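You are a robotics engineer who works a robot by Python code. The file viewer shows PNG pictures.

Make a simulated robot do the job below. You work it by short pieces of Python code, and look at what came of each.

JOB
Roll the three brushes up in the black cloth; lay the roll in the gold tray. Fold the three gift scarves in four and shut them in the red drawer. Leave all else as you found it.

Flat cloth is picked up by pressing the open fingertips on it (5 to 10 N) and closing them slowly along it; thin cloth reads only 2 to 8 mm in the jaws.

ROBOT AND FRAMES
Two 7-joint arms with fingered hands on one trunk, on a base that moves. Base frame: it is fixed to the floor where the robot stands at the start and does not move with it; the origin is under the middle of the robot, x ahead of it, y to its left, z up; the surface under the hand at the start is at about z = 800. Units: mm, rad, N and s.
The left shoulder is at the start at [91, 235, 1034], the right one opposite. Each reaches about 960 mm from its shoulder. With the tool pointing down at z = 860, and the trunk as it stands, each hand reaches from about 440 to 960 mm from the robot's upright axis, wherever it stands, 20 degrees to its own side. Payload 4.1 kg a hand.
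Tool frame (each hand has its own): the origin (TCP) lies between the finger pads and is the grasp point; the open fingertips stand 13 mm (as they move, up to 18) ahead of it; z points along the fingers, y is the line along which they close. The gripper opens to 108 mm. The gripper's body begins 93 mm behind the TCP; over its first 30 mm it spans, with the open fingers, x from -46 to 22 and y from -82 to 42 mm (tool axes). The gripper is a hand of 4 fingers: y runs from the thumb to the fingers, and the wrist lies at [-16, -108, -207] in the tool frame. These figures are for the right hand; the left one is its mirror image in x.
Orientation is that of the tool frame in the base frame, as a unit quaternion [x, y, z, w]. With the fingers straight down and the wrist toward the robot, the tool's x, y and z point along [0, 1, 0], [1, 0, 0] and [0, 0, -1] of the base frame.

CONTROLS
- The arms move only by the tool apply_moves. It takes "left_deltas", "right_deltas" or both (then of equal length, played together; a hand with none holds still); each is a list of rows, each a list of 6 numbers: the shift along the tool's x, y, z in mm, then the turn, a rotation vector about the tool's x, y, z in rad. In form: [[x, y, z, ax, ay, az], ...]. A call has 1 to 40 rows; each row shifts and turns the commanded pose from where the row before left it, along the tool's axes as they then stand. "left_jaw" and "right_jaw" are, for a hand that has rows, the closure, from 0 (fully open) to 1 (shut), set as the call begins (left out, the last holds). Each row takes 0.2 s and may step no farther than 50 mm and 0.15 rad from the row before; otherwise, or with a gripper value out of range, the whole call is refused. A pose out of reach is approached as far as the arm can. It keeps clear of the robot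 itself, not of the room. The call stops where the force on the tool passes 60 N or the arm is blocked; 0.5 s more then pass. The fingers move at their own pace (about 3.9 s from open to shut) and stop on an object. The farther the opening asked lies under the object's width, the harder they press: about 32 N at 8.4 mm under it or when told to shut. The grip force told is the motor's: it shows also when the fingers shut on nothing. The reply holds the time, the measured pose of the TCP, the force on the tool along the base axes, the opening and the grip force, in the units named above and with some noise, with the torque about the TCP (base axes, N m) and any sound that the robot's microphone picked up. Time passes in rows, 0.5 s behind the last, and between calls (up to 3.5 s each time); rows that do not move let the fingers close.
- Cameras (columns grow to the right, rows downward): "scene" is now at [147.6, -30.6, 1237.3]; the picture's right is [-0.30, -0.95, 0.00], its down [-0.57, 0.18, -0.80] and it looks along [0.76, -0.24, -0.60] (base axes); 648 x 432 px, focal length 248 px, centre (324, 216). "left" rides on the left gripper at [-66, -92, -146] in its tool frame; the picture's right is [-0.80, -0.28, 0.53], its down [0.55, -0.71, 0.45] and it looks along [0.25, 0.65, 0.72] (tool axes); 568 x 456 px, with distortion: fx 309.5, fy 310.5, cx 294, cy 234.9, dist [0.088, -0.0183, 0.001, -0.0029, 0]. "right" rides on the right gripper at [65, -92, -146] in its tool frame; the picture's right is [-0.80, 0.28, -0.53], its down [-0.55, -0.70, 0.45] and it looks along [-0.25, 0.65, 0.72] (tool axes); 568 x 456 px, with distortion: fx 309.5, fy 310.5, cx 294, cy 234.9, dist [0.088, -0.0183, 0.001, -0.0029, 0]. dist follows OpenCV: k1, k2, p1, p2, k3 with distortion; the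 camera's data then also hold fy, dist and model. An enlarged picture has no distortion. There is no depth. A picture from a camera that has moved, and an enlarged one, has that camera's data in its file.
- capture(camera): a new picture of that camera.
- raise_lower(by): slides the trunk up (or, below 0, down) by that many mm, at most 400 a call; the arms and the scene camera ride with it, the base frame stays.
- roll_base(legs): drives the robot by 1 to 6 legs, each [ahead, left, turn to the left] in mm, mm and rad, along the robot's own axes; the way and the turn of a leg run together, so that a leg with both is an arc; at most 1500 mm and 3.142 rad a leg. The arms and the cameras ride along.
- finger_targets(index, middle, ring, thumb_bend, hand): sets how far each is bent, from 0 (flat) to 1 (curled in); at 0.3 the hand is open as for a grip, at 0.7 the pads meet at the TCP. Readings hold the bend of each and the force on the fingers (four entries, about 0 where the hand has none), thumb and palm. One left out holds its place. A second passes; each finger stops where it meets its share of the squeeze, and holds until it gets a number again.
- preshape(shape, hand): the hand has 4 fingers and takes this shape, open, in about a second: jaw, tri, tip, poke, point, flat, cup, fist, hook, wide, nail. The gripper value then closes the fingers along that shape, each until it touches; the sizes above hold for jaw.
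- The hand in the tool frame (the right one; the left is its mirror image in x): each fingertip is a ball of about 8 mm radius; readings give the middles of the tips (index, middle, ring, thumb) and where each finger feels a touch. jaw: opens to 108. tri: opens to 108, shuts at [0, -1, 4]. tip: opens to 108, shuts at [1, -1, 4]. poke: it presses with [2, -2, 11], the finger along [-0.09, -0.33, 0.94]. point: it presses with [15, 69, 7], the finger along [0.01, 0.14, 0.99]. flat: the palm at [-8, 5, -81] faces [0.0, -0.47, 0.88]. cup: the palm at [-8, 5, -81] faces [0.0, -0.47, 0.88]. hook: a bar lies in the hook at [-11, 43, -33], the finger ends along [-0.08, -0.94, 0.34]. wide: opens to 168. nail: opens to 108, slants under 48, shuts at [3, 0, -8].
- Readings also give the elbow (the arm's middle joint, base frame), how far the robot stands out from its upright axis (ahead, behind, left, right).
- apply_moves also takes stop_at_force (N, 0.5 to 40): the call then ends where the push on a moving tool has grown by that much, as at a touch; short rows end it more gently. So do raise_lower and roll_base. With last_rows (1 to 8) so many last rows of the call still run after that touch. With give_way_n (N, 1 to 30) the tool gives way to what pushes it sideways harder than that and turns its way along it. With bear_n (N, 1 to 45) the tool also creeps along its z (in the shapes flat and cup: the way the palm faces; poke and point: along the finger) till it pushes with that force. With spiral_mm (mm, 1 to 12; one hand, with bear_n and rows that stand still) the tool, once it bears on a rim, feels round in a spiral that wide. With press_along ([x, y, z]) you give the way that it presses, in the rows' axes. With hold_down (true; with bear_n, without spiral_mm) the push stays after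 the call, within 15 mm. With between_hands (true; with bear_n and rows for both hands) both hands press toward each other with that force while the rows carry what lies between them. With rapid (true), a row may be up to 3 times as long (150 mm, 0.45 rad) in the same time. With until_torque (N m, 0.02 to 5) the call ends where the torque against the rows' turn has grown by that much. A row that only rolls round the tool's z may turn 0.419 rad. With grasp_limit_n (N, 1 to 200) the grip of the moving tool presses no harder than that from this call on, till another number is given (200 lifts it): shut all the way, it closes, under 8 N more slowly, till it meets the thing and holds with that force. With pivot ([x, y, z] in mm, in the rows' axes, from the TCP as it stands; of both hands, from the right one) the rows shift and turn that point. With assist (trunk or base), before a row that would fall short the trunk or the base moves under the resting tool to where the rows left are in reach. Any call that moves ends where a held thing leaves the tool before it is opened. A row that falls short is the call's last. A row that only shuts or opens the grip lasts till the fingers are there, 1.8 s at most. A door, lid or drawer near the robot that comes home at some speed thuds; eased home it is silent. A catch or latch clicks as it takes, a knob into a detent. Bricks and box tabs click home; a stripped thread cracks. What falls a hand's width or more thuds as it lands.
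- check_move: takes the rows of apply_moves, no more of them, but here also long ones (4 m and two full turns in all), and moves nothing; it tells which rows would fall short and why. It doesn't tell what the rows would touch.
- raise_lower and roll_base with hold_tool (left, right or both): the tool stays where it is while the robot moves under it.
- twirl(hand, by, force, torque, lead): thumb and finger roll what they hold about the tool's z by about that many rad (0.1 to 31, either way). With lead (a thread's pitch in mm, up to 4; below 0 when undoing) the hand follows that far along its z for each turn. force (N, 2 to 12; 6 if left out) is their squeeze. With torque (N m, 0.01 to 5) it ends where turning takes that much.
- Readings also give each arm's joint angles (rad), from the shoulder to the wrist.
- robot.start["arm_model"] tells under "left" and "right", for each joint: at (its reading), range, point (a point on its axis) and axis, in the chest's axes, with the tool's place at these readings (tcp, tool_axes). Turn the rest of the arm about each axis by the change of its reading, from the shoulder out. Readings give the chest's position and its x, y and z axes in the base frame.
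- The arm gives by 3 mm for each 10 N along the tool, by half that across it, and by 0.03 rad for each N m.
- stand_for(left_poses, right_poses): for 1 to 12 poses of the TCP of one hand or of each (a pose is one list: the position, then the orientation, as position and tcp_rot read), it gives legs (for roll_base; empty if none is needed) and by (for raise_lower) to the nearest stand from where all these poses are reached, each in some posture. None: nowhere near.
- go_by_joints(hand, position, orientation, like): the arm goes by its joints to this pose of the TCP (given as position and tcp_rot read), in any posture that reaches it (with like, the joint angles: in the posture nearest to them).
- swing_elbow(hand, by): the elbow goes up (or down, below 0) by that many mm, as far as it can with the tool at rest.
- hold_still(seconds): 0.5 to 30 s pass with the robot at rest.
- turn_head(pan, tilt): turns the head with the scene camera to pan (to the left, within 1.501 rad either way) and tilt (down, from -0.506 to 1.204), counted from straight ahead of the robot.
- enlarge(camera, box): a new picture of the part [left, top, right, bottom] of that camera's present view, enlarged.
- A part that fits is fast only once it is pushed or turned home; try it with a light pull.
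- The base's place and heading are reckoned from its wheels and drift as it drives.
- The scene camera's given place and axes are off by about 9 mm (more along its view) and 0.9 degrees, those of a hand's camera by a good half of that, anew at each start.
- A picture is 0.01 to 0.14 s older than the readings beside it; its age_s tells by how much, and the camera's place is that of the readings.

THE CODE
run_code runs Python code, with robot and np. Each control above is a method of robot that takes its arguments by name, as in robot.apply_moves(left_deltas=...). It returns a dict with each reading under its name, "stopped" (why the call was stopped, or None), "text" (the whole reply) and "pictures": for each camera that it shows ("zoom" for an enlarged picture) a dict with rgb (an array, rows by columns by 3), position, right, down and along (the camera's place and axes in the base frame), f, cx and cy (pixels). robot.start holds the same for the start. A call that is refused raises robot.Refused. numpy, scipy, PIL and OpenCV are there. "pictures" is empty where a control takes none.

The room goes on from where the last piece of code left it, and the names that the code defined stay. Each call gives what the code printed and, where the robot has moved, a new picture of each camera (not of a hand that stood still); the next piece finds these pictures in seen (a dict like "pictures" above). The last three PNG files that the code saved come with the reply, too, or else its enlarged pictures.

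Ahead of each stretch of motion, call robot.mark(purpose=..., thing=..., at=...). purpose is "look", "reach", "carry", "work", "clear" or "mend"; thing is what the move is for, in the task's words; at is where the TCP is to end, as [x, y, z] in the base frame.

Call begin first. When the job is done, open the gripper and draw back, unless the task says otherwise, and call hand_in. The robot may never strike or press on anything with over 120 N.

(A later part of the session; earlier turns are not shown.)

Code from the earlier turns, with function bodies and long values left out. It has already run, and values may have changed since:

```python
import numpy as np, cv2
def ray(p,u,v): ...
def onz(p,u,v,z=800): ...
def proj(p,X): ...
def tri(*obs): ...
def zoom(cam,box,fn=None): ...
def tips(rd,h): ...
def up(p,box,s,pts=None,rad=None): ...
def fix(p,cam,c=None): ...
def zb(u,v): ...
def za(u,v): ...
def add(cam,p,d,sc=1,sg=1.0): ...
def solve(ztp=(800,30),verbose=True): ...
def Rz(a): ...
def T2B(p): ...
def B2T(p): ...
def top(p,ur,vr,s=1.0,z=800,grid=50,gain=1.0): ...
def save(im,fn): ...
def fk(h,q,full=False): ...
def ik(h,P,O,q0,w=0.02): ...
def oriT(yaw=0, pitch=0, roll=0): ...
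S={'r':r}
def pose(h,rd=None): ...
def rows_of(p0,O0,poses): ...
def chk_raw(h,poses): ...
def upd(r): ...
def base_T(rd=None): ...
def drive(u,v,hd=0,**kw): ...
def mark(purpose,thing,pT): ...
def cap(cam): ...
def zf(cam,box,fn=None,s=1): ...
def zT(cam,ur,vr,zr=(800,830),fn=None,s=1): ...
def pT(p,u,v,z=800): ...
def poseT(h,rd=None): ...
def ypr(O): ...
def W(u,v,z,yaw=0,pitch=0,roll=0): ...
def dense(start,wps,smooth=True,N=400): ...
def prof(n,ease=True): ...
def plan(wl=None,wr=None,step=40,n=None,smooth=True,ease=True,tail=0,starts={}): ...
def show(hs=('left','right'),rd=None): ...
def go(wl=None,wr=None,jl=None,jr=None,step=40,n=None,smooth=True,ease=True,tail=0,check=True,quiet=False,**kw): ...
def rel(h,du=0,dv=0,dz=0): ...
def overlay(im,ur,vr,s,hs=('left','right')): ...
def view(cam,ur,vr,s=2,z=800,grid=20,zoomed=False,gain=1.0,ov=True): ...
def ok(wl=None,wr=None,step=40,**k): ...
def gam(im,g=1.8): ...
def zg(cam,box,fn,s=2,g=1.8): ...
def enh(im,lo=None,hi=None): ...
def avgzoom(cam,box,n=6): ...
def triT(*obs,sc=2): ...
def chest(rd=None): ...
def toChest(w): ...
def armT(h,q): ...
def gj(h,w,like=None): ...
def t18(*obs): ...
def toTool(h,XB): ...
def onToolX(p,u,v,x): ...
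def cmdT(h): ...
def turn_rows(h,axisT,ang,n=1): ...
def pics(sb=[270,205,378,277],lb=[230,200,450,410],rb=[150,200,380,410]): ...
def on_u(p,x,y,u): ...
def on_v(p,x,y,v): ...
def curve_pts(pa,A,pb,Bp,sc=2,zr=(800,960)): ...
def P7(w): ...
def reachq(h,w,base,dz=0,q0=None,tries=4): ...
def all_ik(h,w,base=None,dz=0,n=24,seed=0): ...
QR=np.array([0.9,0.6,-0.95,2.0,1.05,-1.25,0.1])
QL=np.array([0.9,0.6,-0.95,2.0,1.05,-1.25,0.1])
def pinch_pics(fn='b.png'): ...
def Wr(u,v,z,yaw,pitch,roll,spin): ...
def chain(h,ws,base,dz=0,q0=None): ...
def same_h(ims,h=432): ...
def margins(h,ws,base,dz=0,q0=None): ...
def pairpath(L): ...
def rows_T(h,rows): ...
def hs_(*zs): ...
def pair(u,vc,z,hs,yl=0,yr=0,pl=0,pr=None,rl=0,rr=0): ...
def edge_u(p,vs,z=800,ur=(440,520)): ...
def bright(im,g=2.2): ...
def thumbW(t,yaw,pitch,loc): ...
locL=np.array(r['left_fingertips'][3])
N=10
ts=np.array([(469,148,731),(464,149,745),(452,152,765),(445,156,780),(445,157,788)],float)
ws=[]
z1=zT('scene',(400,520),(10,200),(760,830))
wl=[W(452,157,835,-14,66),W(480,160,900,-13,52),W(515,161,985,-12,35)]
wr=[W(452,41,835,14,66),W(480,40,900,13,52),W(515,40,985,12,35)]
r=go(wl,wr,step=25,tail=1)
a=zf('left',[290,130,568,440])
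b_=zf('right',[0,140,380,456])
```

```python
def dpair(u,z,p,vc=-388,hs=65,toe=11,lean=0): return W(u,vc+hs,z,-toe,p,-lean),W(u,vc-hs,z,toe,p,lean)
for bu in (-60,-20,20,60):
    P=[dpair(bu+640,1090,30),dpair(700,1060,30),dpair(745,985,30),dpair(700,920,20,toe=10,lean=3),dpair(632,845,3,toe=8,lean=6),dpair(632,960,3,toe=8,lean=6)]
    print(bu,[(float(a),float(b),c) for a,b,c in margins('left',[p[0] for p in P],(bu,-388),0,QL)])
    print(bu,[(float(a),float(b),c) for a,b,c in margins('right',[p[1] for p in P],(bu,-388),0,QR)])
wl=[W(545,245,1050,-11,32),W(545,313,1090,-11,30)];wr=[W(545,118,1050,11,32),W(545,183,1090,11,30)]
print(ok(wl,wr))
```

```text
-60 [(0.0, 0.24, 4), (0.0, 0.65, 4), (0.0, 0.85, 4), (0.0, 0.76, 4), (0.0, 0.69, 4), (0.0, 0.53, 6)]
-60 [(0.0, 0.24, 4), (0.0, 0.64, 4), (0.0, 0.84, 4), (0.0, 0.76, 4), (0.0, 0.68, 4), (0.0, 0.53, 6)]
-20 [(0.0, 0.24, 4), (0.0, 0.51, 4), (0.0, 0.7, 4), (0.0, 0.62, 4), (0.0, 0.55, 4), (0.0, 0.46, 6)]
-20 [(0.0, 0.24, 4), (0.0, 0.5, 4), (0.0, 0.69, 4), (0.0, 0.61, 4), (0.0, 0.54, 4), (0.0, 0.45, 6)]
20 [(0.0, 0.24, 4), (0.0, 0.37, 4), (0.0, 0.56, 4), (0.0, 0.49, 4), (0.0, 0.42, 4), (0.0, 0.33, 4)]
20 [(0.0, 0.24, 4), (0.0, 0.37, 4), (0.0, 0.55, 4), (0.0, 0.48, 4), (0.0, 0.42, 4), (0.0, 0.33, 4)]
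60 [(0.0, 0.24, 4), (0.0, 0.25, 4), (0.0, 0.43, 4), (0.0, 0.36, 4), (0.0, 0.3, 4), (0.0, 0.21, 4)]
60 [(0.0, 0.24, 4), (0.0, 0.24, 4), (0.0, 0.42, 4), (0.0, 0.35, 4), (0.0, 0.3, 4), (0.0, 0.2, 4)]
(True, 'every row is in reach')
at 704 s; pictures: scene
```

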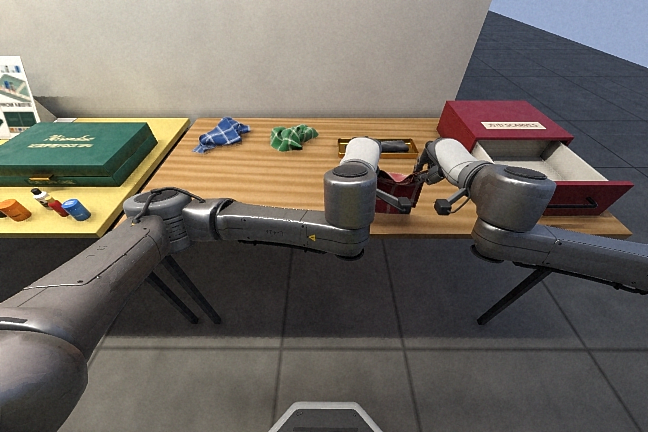

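```python
mark('carry','red scarf',(632,-388,845))
P=[dpair(550,1050,32,vc=130,hs=63),dpair(600,1098,30,vc=169,hs=65)]
r=go([p[0] for p in P],[p[1] for p in P],step=30)
r=drive(-80,-308,0);show(['left','right'])
z1=zT('scene',(500,850),(-560,-220),(800,930));save(z1['rgb'],'a.png')
```

```text
left [ 600.5  234.7 1098.4] ypr [-10.9  30.    0. ] F [-0.6 -1.4  0.2] gap 0.0 grip 24.9 ff [0.0, 0.0, 0.1, 0.0, 0.0, 0.0] tipz [1097.4 1152.  1157.6 1090.8]
right [ 600.6  104.3 1098.5] ypr [10.8 30.1  0.2] F [-0.3  0.9  1.7] gap 0.0 grip 25.0 ff [0.1, 0.0, 0.1, 0.1, 0.0, 0.0] tipz [1096.9 1151.7 1157.9 1089.7]
base [ -92.1 -305.9    0.1]
left [ 612.4 -326.1 1098.1] ypr [-11.3  30.   -0. ] F [-1.  -1.3  0. ] gap 0.0 grip 24.8 ff [0.0, 0.0, 0.0, 0.0, 0.0, 0.1] tipz [1097.1 1151.6 1157.2 1090.5]
right [ 611.1 -456.1 1098.4] ypr [10.5 30.1  0.1] F [-0.3 -2.1  1.7] gap 0.0 grip 24.9 ff [0.1, 0.0, 0.0, 0.1, 0.0, 0.1] tipz [1096.8 1151.6 1157.9 1089.6]
at 710 s; pictures: scene, right, left, a.png
```

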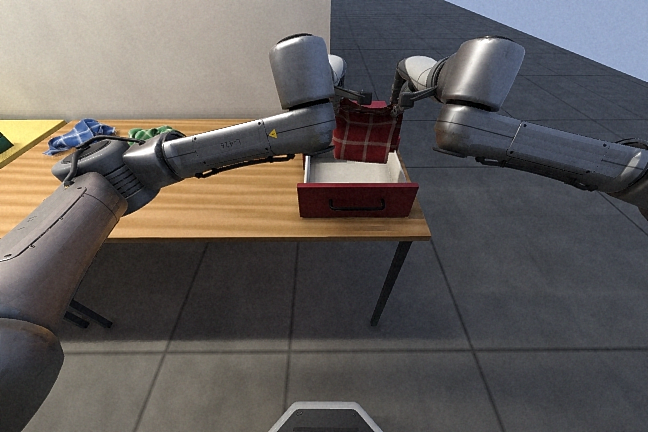

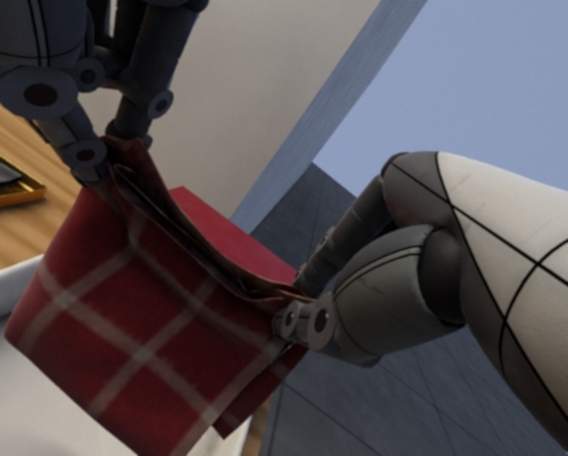

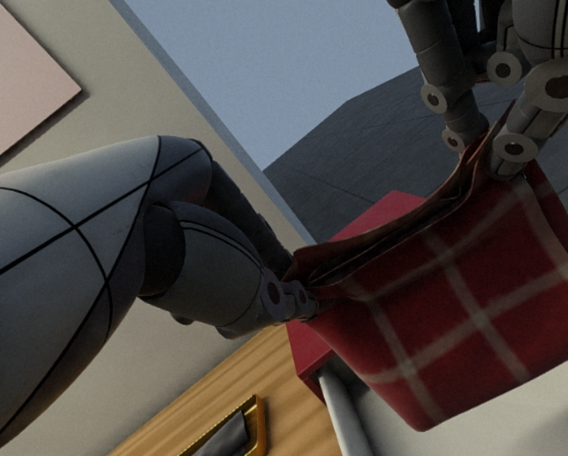

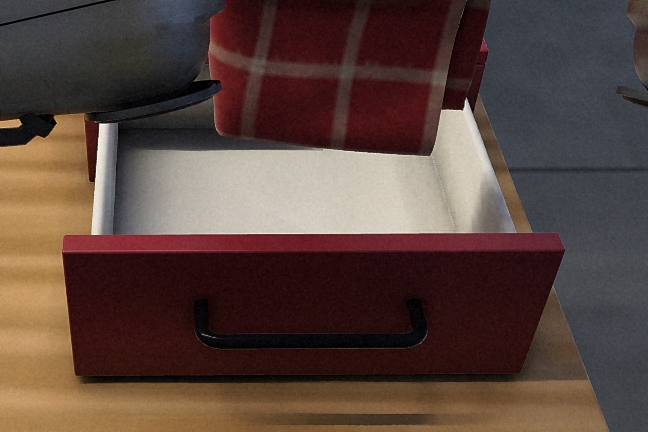

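```python
print('panel top inner',[np.round(pT(z1,x,y,919),1) for x,y in ((64,235),(558,233))],'outer',[np.round(pT(z1,x,y,919),1) for x,y in ((63,250),(564,248))])
print('table edge', np.round(pT(cap('scene'),250,237.5,800),1))
pl=cap('left');pr=cap('right')
print('crease bottom',triT((pl,420,431),(pr,6,336),(z1,218,133),sc=1))
print('low corner',np.round(on_u(z1,432,155,622),1), 'top corner',triT((pr,224,439),(z1,463,109),sc=1))
print('cabinet front-left top corner',np.round(pT(pl,297,374,924),1))
```

```text
panel top inner [array([ 564.6, -230. ,  919. ]), array([ 567.5, -545.3,  919. ])] outer [array([ 549.9, -230.5,  919. ]), array([ 552.7, -545.4,  919. ])]
table edge [477.  -98.1 800. ]
crease bottom (array([ 606.5, -329.5,  966.2]), [1.4, 0.9, 1.9])
low corner [ 622.  -470.3  940.1] top corner (array([ 620.7, -483.1,  975.9]), [0.0, 0.0])
cabinet front-left top corner [ 784.  -227.3  924. ]
at 710 s; pictures: none, as the robot has not moved
```

```python
vc=-375
P=[dpair(700,1078,30,vc),dpair(753,1022,28,vc),dpair(750,980,25,vc),dpair(724,940,18,vc,toe=10,lean=2),dpair(682,890,9,vc,toe=9,lean=4),dpair(642,853,2,vc,toe=8,lean=5)]
wl=[p[0] for p in P];wr=[p[1] for p in P]
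print(ok(wl,wr,step=22))
r=go(wl,wr,step=22,tail=1)
z1=zT('scene',(560,850),(-540,-240),(820,930));save(z1['rgb'],'a.png')
```

```text
(True, 'every row is in reach')
left [ 642.1 -310.2  853.3] ypr [-7.7  2.1 -5. ] F [-0.2 -1.9 -0.2] gap 0.0 grip 25.0 ff [0.0, 0.0, 0.0, 0.0, 0.0, 0.0] tipz [848.4 915.9 921.3 848.9]
right [ 641.5 -439.7  852.7] ypr [8.2 2.1 5.1] F [-1.6 -0.1  0.7] gap 0.0 grip 25.2 ff [0.0, 0.1, 0.1, 0.1, 0.0, 0.0] tipz [848.7 914.9 920.9 848.6]
at 715 s; pictures: scene, right, left, a.png
```

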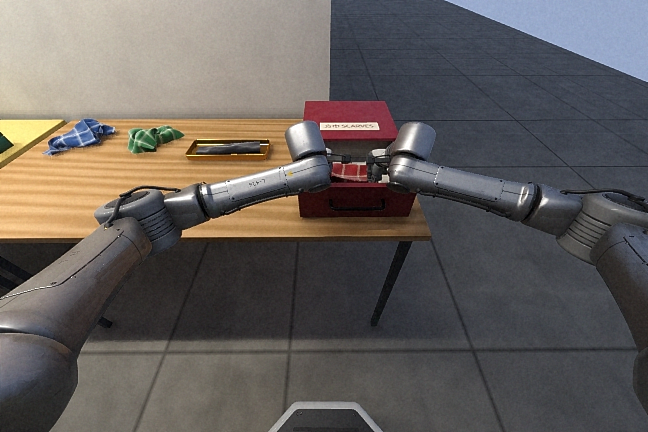

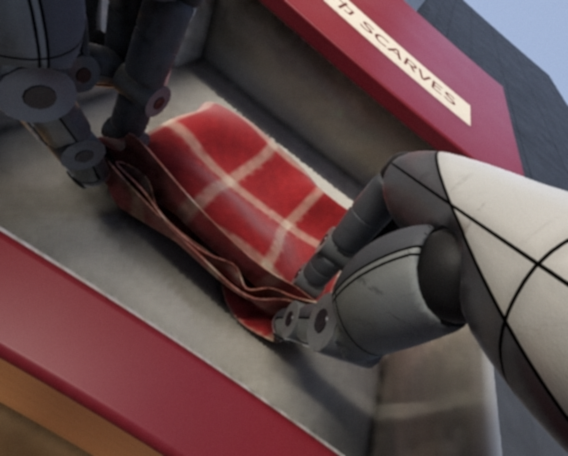

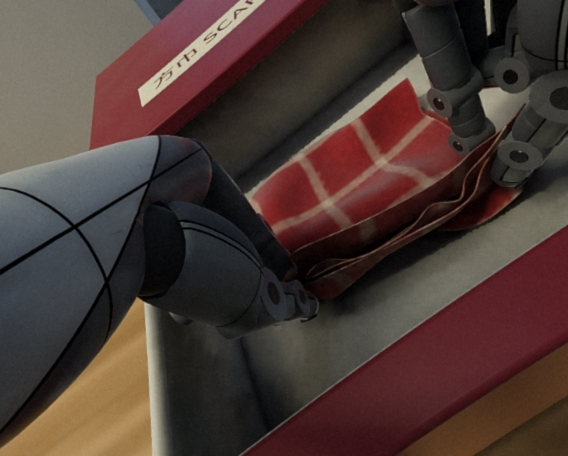

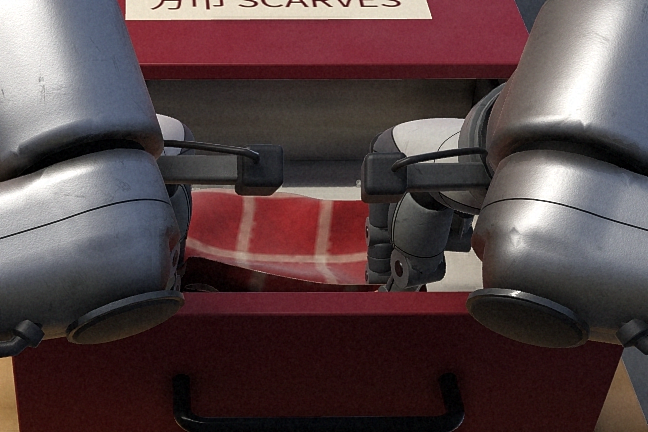

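```python
P=[dpair(636,850,0,vc,toe=8,lean=5)]
r=go([p[0] for p in P],[p[1] for p in P],n=2,ease=False,quiet=True)
mark('clear','red scarf',(630,-375,960))
P=[dpair(629,851,-1,vc,toe=8,lean=5)]
r=go([p[0] for p in P],[p[1] for p in P],jl=.80,jr=.80,n=4,ease=False)
pinch_pics('b.png')
P=[dpair(626,875,-1,vc,toe=8,lean=5),dpair(628,910,0,vc,toe=8,lean=5),dpair(635,975,3,vc,hs=90,toe=6,lean=3)]
r=go([p[0] for p in P],[p[1] for p in P],step=20)
a=zf('left',[250,100,568,456]);b_=zf('right',[0,100,340,456]);save(hs_(a,b_),'a.png')
```

```text
left [ 629.3 -310.2  851. ] ypr [-8.  -1.1 -5.4] F [-0.1 -1.2  0.7] gap 23.1 grip 0.0 ff [0.0, 0.0, 0.1, 0.0, 0.1, 0.0] tipz [848.1 901.  908.3 849.1]
right [ 628.8 -441.   850.7] ypr [ 7.8 -1.3  4.7] F [-1.9 -1.4  1.2] gap 23.8 grip 0.1 ff [0.0, 0.0, 0.1, 0.1, 0.0, 0.0] tipz [846.7 902.3 908.9 848.3]
left [ 634.7 -285.1  975.2] ypr [-6.   3.  -3.1] F [ 0.  -0.5  0.4] gap 19.6 grip 0.0 ff [0.0, 0.1, 0.0, 0.0, 0.0, 0.0] tipz [ 971.1 1025.3 1033.2  969.9]
right [ 634.8 -465.3  975.5] ypr [6.  3.1 3.2] F [-0.5 -2.3  1.2] gap 24.2 grip 0.1 ff [0.0, 0.1, 0.0, 0.1, 0.0, 0.0] tipz [ 971.9 1025.3 1033.8  971.5]
at 720 s; pictures: scene, right, left, b.png, a.png
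```

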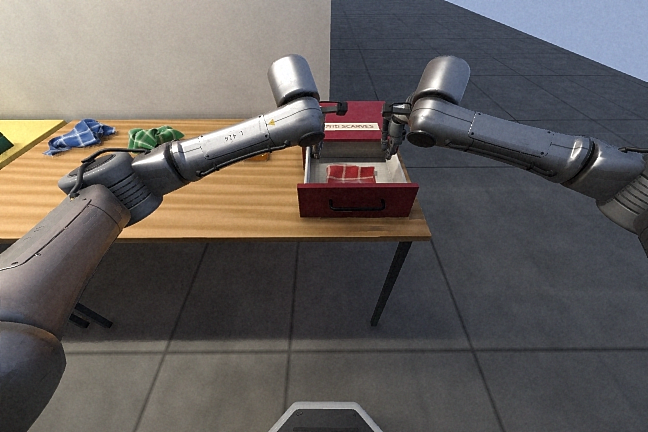

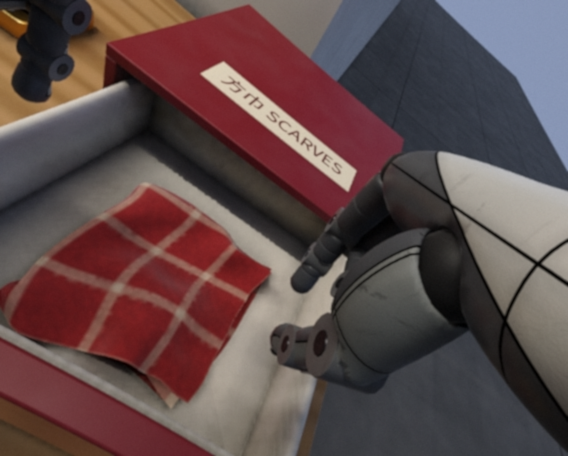

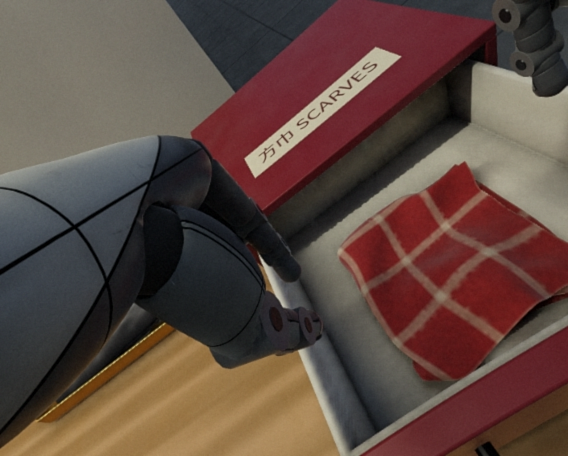

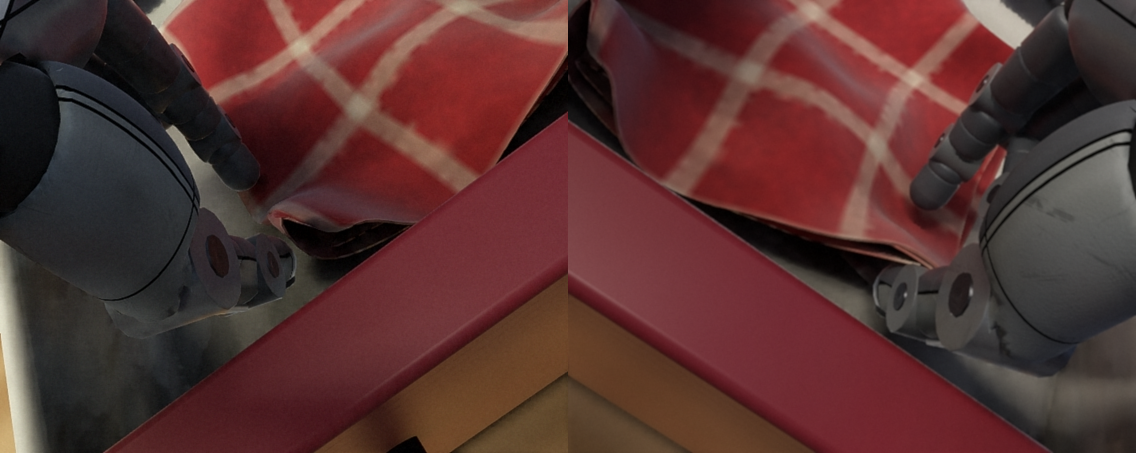

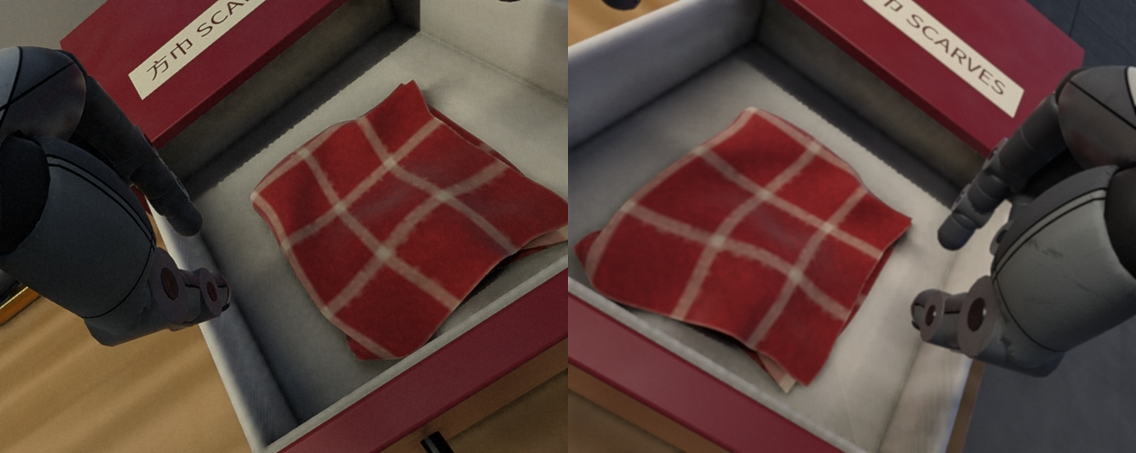

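```python
print(S['r']['stands out'])
mark('reach','green scarf',(910,360,830))
r=drive(100,450,0);show(['left','right'])
z1=zT('scene',(870,1110),(270,520),(800,860));a=zT('left',(880,1100),(280,510),(800,860));b_=zT('right',(880,1100),(280,510),(800,860))
save(z1['rgb'],'a.png');save(bright(hs_(a,b_).astype(float),1.3),'b.png')
```

```text
[770.0, 290.0, 420.0, 540.0]
base [118.7 469.9  -1. ]
left [839.5 478.3 974.9] ypr [-7.   2.9 -2.9] F [1.1 0.1 1.1] gap 19.6 grip 0.0 ff [0.0, 0.0, 0.0, 0.1, 0.0, 0.0] tipz [ 970.8 1025.1 1033.1  969.7]
right [836.3 298.4 975.2] ypr [5.  3.1 3.3] F [-2.3 -2.6  0.8] gap 24.2 grip 0.0 ff [0.0, 0.1, 0.1, 0.0, 0.1, 0.1] tipz [ 971.6 1025.  1033.4  971.3]
at 725 s; pictures: scene, right, left, a.png, b.png
```

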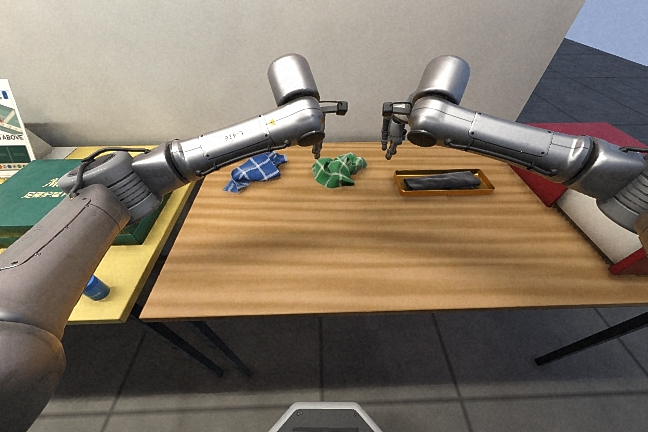

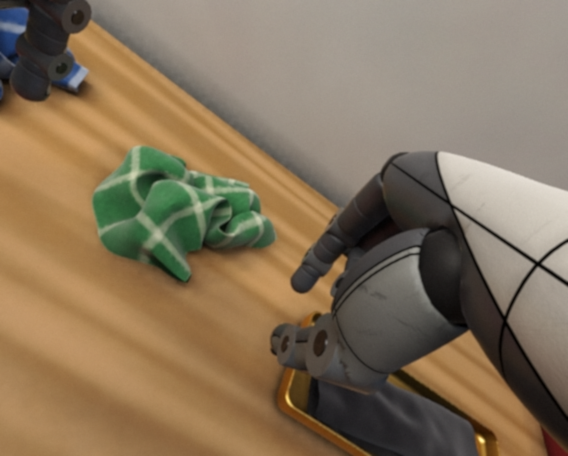

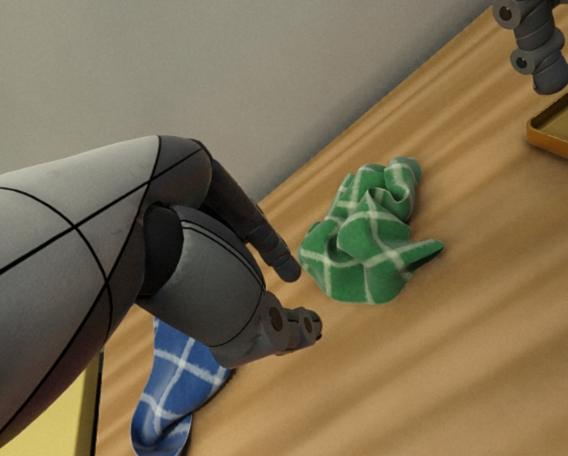

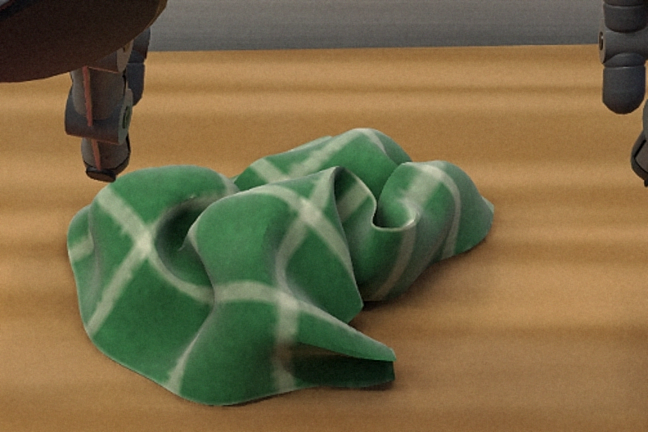

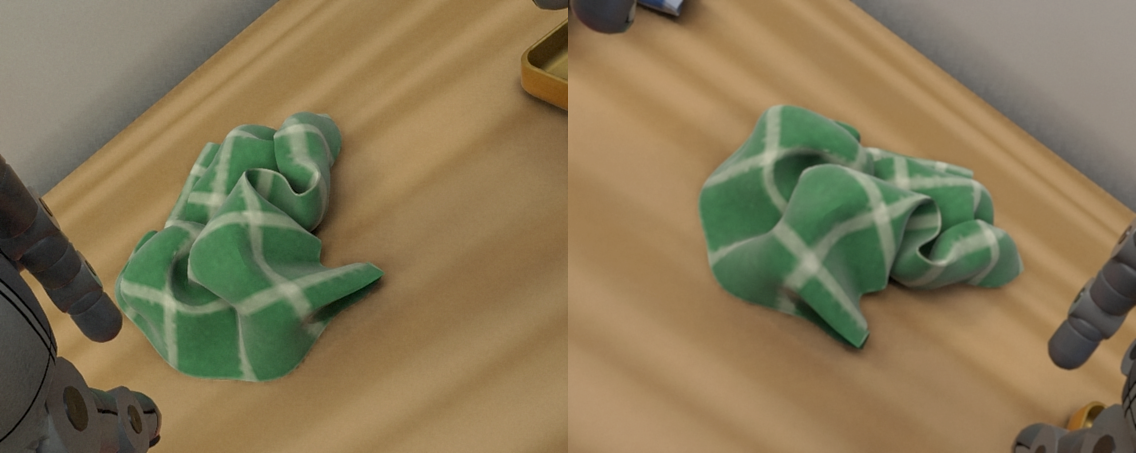

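```python
def az(cam,box,n=4):
    zs=[zf(cam,box) for _ in range(n)];z=dict(zs[0]);z['rgb']=np.mean([q['rgb'].astype(float) for q in zs],0).astype(np.uint8);return z
a=az('left',[290,145,460,315]);b_=az('right',[85,135,285,295]);z1=az('scene',[305,145,375,195])
up=lambda im,s=2:cv2.resize(im,None,fx=s,fy=s,interpolation=cv2.INTER_CUBIC)
save(up(bright(a['rgb'].astype(float),1.4)),'a.png');save(up(bright(b_['rgb'].astype(float),1.3)),'b.png');save(up(bright(z1['rgb'].astype(float),1.3)),'c.png')
```

```text
at 725 s; pictures: a.png, b.png, c.png
```

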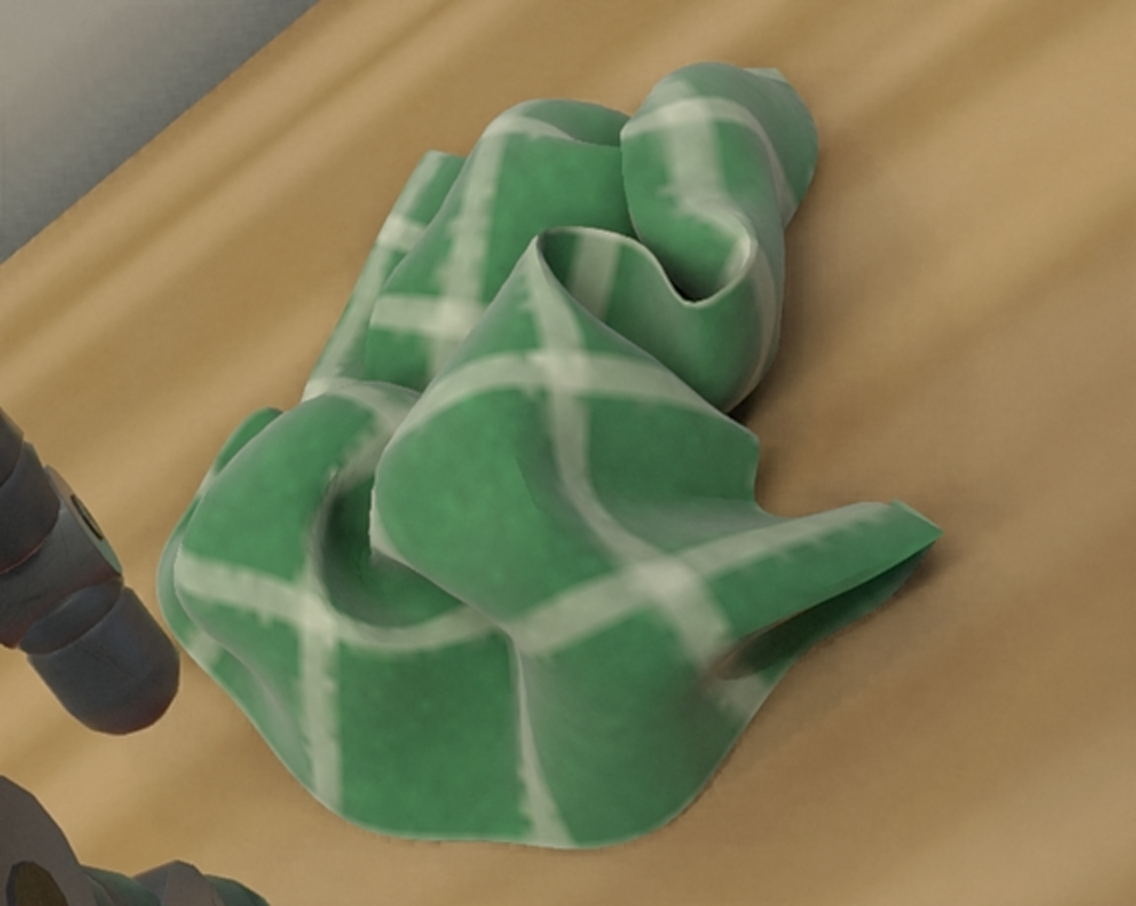

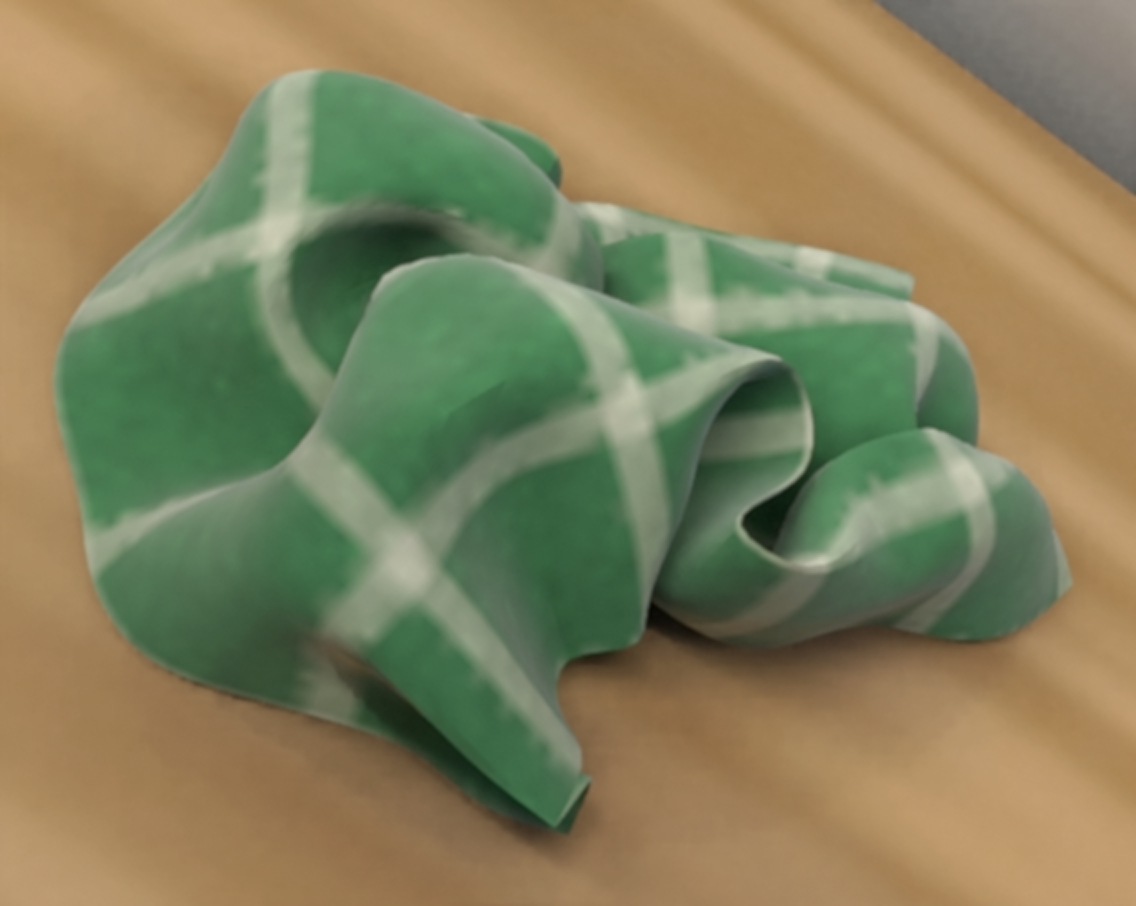

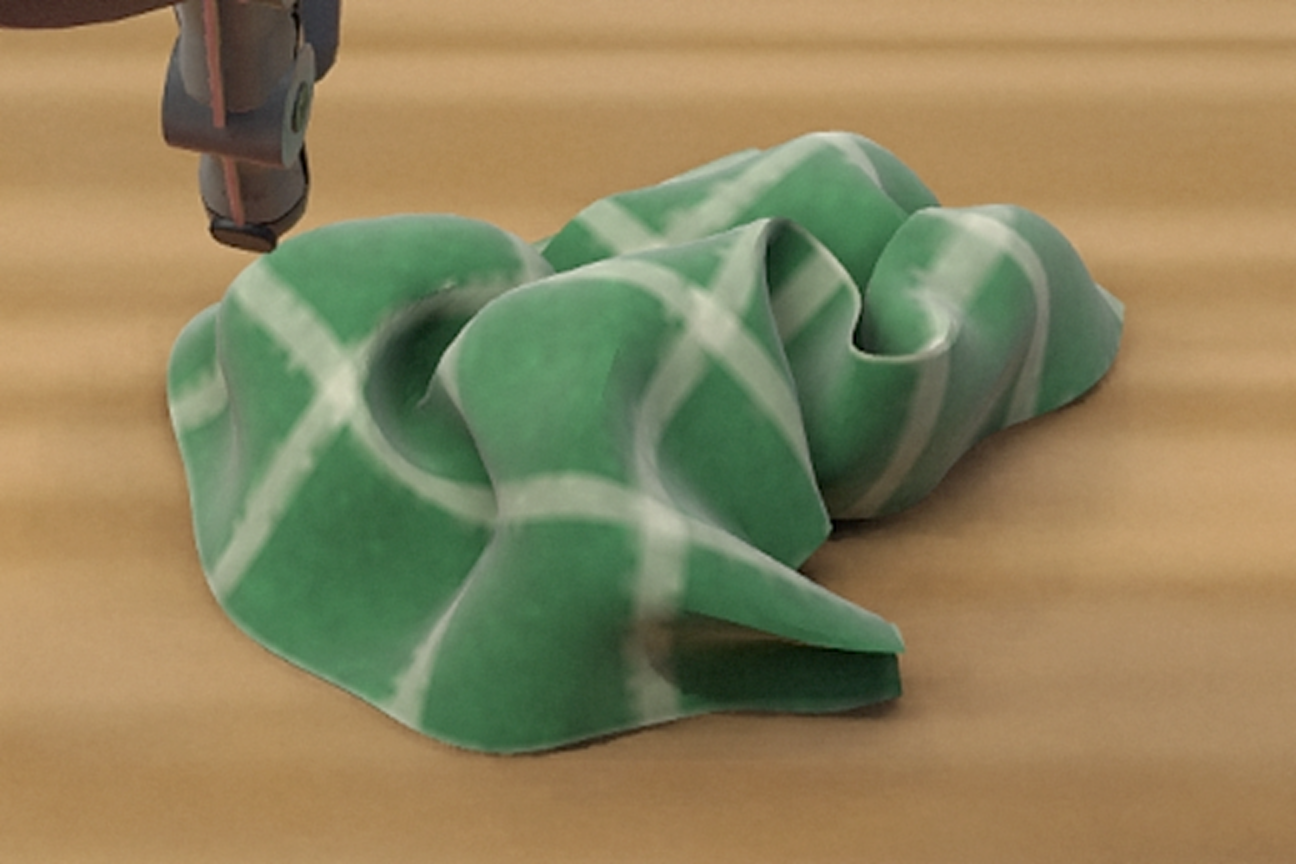

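```python
print('tip top',triT((a,942,533),(b_,560,825),(z1,903,652)))
print('tip top2',triT((a,895,502),(b_,588,776),(z1,893,625)))
print('tip low',triT((b_,568,833),(z1,901,697)), np.round(pT(z1,901/2,697/2,802)))
print('cross1',triT((a,663,577),(b_,405,565),(z1,660,518)))
print('peak',triT((a,540,235),(b_,775,358),(z1,772,222)))
print('C2',triT((a,775,70),(b_,1070,582),(z1,1123,305)))
print('bump cross',triT((a,688,110),(b_,965,475),(z1,985,228)))
print('stripe5 at table',triT((a,790,222),(b_,905,630),(z1,1015,422)))
print('near edge',[np.round(pT(z1,x/2,y/2,802)) for x,y in ((660,720),(510,753),(405,715),(220,595))])
print('far tube end',triT((a,430,153),(b_,912,275)))
```

```text
tip top (array([892.5, 362.4, 818.9]), [0.4, 0.5, 0.2])
tip top2 (array([905.4, 363.3, 815.4]), [0.5, 1.2, 0.8])
tip low (array([902.2, 360.8, 799.9]), [0.7, 0.7]) [899. 361. 802.]
cross1 (array([905.6, 408.8, 841.3]), [0.8, 0.8, 0.6])
peak (array([981.3, 382.6, 856.2]), [1.5, 1.6, 1.4])
C2 (array([1031.1,  300.5,  800.2]), [0.4, 1.2, 0.9])
bump cross (array([996.4, 338.1, 844.2]), [1.2, 2.1, 1.3])
stripe5 at table (array([988.3, 328.4, 801.3]), [0.4, 0.8, 0.5])
near edge [array([893., 407., 802.]), array([884., 437., 802.]), array([895., 456., 802.]), array([932., 492., 802.])]
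far tube end (array([1069.1,  377.2,  816.8]), [1.0, 1.0])
at 725 s; pictures: none, as the robot has not moved
```

```python
show(['left','right']);print(base_T())
for p in (0,10,18):
    wl=[W(885,420,920,-5),W(899,377,860,-8),W(899,377,819,-8)]
    wr=[W(940,290,930,25,p),W(1010,310,870,43,p),W(1017,316,813,43,p)]
    print(p,ok(wl,wr))
fm=lambda L:[(float(a),float(b),c) for a,b,c in L]
for base in ((119,470),(0,470),(-100,470)):
    print(base,fm(margins('left',[W(670,560,900,y) for y in (-60,-120,-170)]+[W(670,560,812,-175),W(670,560,990,-175)],base,0,QL)))
base=(-100,470)
print(fm(margins('left',[W(670,555,990,y) for y in (-60,-120,-175)]+[W(455,555,910,-175),W(590,555,820,-175),W(590,500,900,-135),W(590,410,935,-90),W(590,320,895,-40),W(590,270,822,0)],base,0,QL)))
```

```text
left [839.5 478.3 974.9] ypr [-7.   2.9 -2.9] F [1.1 0.1 1.1] gap 19.6 grip 0.0 ff [0.0, 0.0, 0.0, 0.1, 0.0, 0.0] tipz [ 970.8 1025.1 1033.1  969.7]
right [836.3 298.4 975.2] ypr [5.  3.1 3.3] F [-2.3 -2.6  0.8] gap 24.2 grip 0.0 ff [0.0, 0.1, 0.1, 0.0, 0.1, 0.1] tipz [ 971.6 1025.  1033.4  971.3]
(np.float64(118.66847821054964), np.float64(469.9207191422744), np.float64(-1.0043958695424395))
0 (False, 'right hand would fall short: row 7, 8, 9 (row 7: the arm is stretched; short by 13.0 mm and 0.052 rad; no clear posture reaches the last pose from here; it does with the base 100.0 mm ahead and 0.0 to')
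10 (False, 'right hand would fall short: row 8, 9, 10 (row 8: the arm is stretched; short by 5.0 mm and 0.0 rad; the last pose is in reach with the trunk moved by -50.0 mm; with assist the robot looks for a place')
18 (True, 'every row is in reach')
(119, 470) [(0.0, 0.27, 4), (0.0, 0.59, 6), (0.0, 0.22, 6), (0.0, 0.26, 6), (0.0, 0.09, 6)]
(0, 470) [(0.0, 0.69, 4), (0.0, 0.41, 6), (0.0, 0.02, 6), (0.0, 0.08, 6), (0.0, 0.02, 6)]
(-100, 470) [(0.0, 0.79, 6), (12.6, 0.27, 6), (47.2, 0.04, 6), (54.2, 0.17, 6), (49.9, 0.02, 6)]
[(0.0, 0.68, 6), (12.4, 0.17, 6), (50.5, 0.02, 6), (0.0, 0.39, 6), (3.2, 0.02, 6), (12.8, 0.02, 4), (51.7, 0.02, 4), (76.8, 0.02, 4), (0.0, 0.02, 3)]
at 725 s; pictures: scene
```

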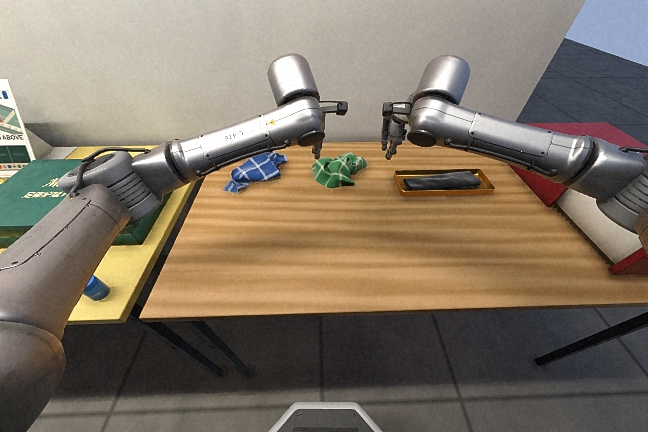

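```python
mark('reach','green scarf',(899,377,819))
wl=[W(880,425,925,-6),W(897,380,865,-8)]
wr=[W(935,285,935,25,14),W(1003,303,868,43,18)]
r=go(wl,wr,jl=.76,jr=.63,step=30)
a=az('left',[230,200,430,400],2);b_=az('right',[150,170,370,390],2)
save(bright(hs_(a,b_).astype(float),1.3),'a.png')
save(up(bright(b_['rgb'].astype(float),1.3)),'b.png')
```

```text
left [897.  378.7 864.5] ypr [-7.8  0.1 -0.1] F [-0.  -0.3  0.1] gap 23.1 grip 0.0 ff [0.0, 0.0, 0.0, 0.0, 0.1, 0.0] tipz [860.7 915.5 924.5 860.9]
right [1003.9  301.4  867.9] ypr [43.2 18.   0. ] F [-3.   0.2  0.6] gap 40.7 grip 0.1 ff [0.0, 0.0, 0.1, 0.0, 0.0, 0.0] tipz [872.4 914.9 922.8 855.8]
at 728 s; pictures: scene, right, left, a.png, b.png
```

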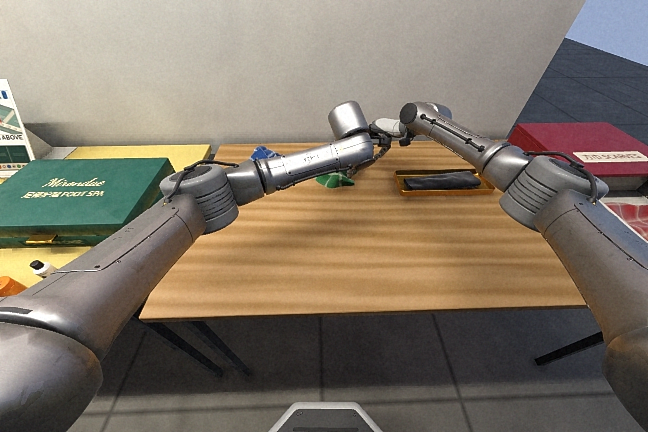

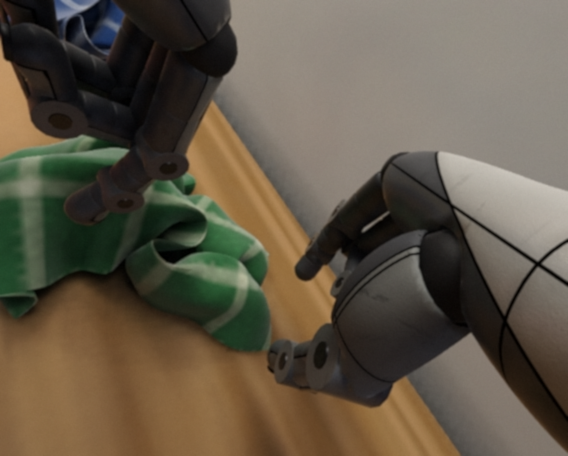

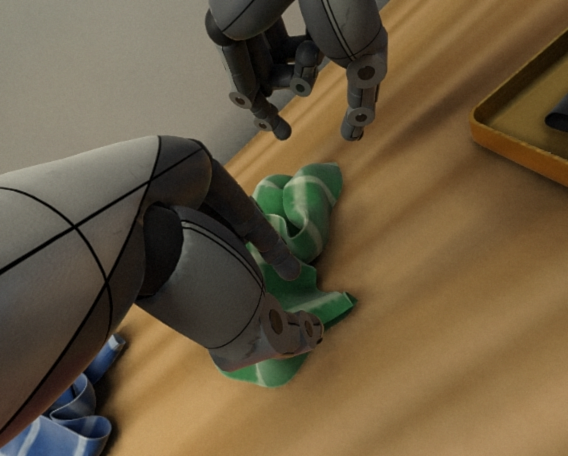

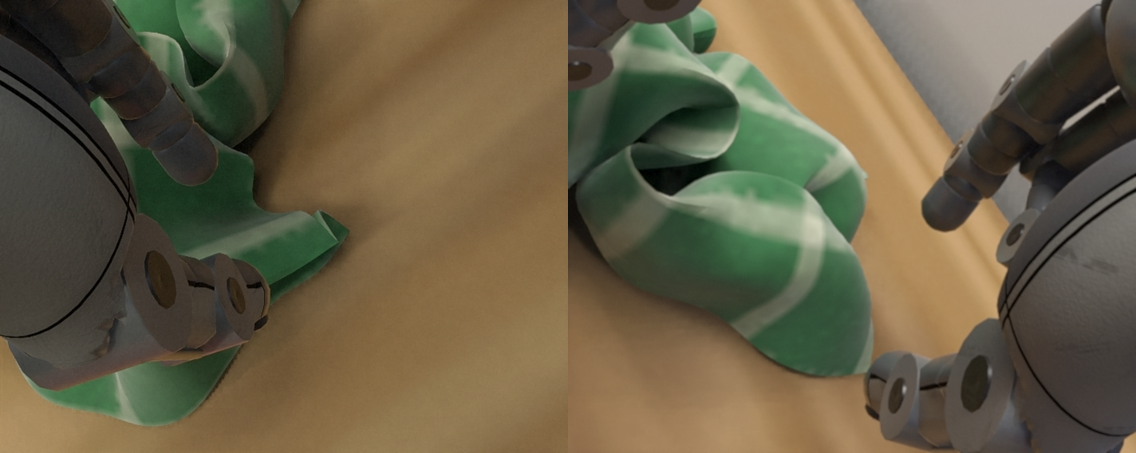

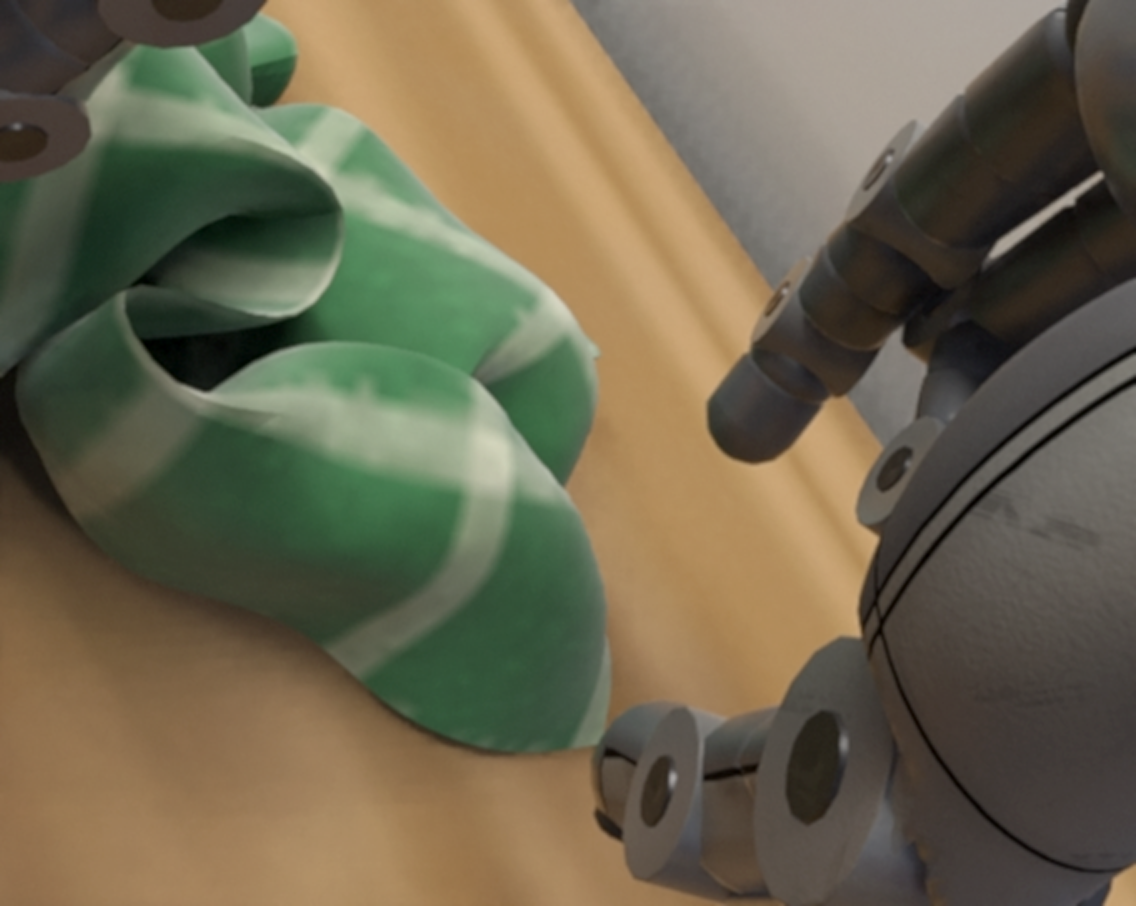

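```python
r=go([W(899,377,818,-8)],[W(1014,314,840,43,18),W(1019,316,820,43,18)],step=14)
pinch_pics('a.png')
r=go([W(899,377,818,-8)],[W(1019,316,815,43,18)],jl=1,jr=1,n=7,ease=False,tail=3,grasp_limit_n=25)
pinch_pics('b.png')
```

```text
left [898.3 377.1 818.4] ypr [-8.3 -0.   0. ] F [-0.4 -1.1  0.7] gap 23.1 grip 0.1 ff [0.0, 0.0, 0.0, 0.2, 0.0, 0.0] tipz [814.6 869.4 878.4 814.8]
right [1020.8  315.6  822.2] ypr [43.1 17.8 -0.1] F [-2.  -3.   8.1] gap 41.1 grip 0.1 ff [0.1, 0.0, 0.0, 0.1, 6.6, 0.0] tipz [826.6 869.3 877.2 811.4]
left [899.3 377.9 817.8] ypr [-7.8  0.1  0.1] F [-14.3   7.4   0.4] gap 0.0 grip 24.5 ff [0.0, 0.0, 0.0, 0.1, 0.0, 0.0] tipz [812.8 880.7 888.4 813.4]
right [1019.8  316.1  817.8] ypr [43.1 18.   0. ] F [-3.3 -2.7 10.7] gap 0.0 grip 25.6 ff [0.0, 0.0, 0.0, 0.0, 6.6, 0.0] tipz [814.9 869.2 874.8 811.5]
at 732 s; pictures: scene, right, left, a.png, b.png
```

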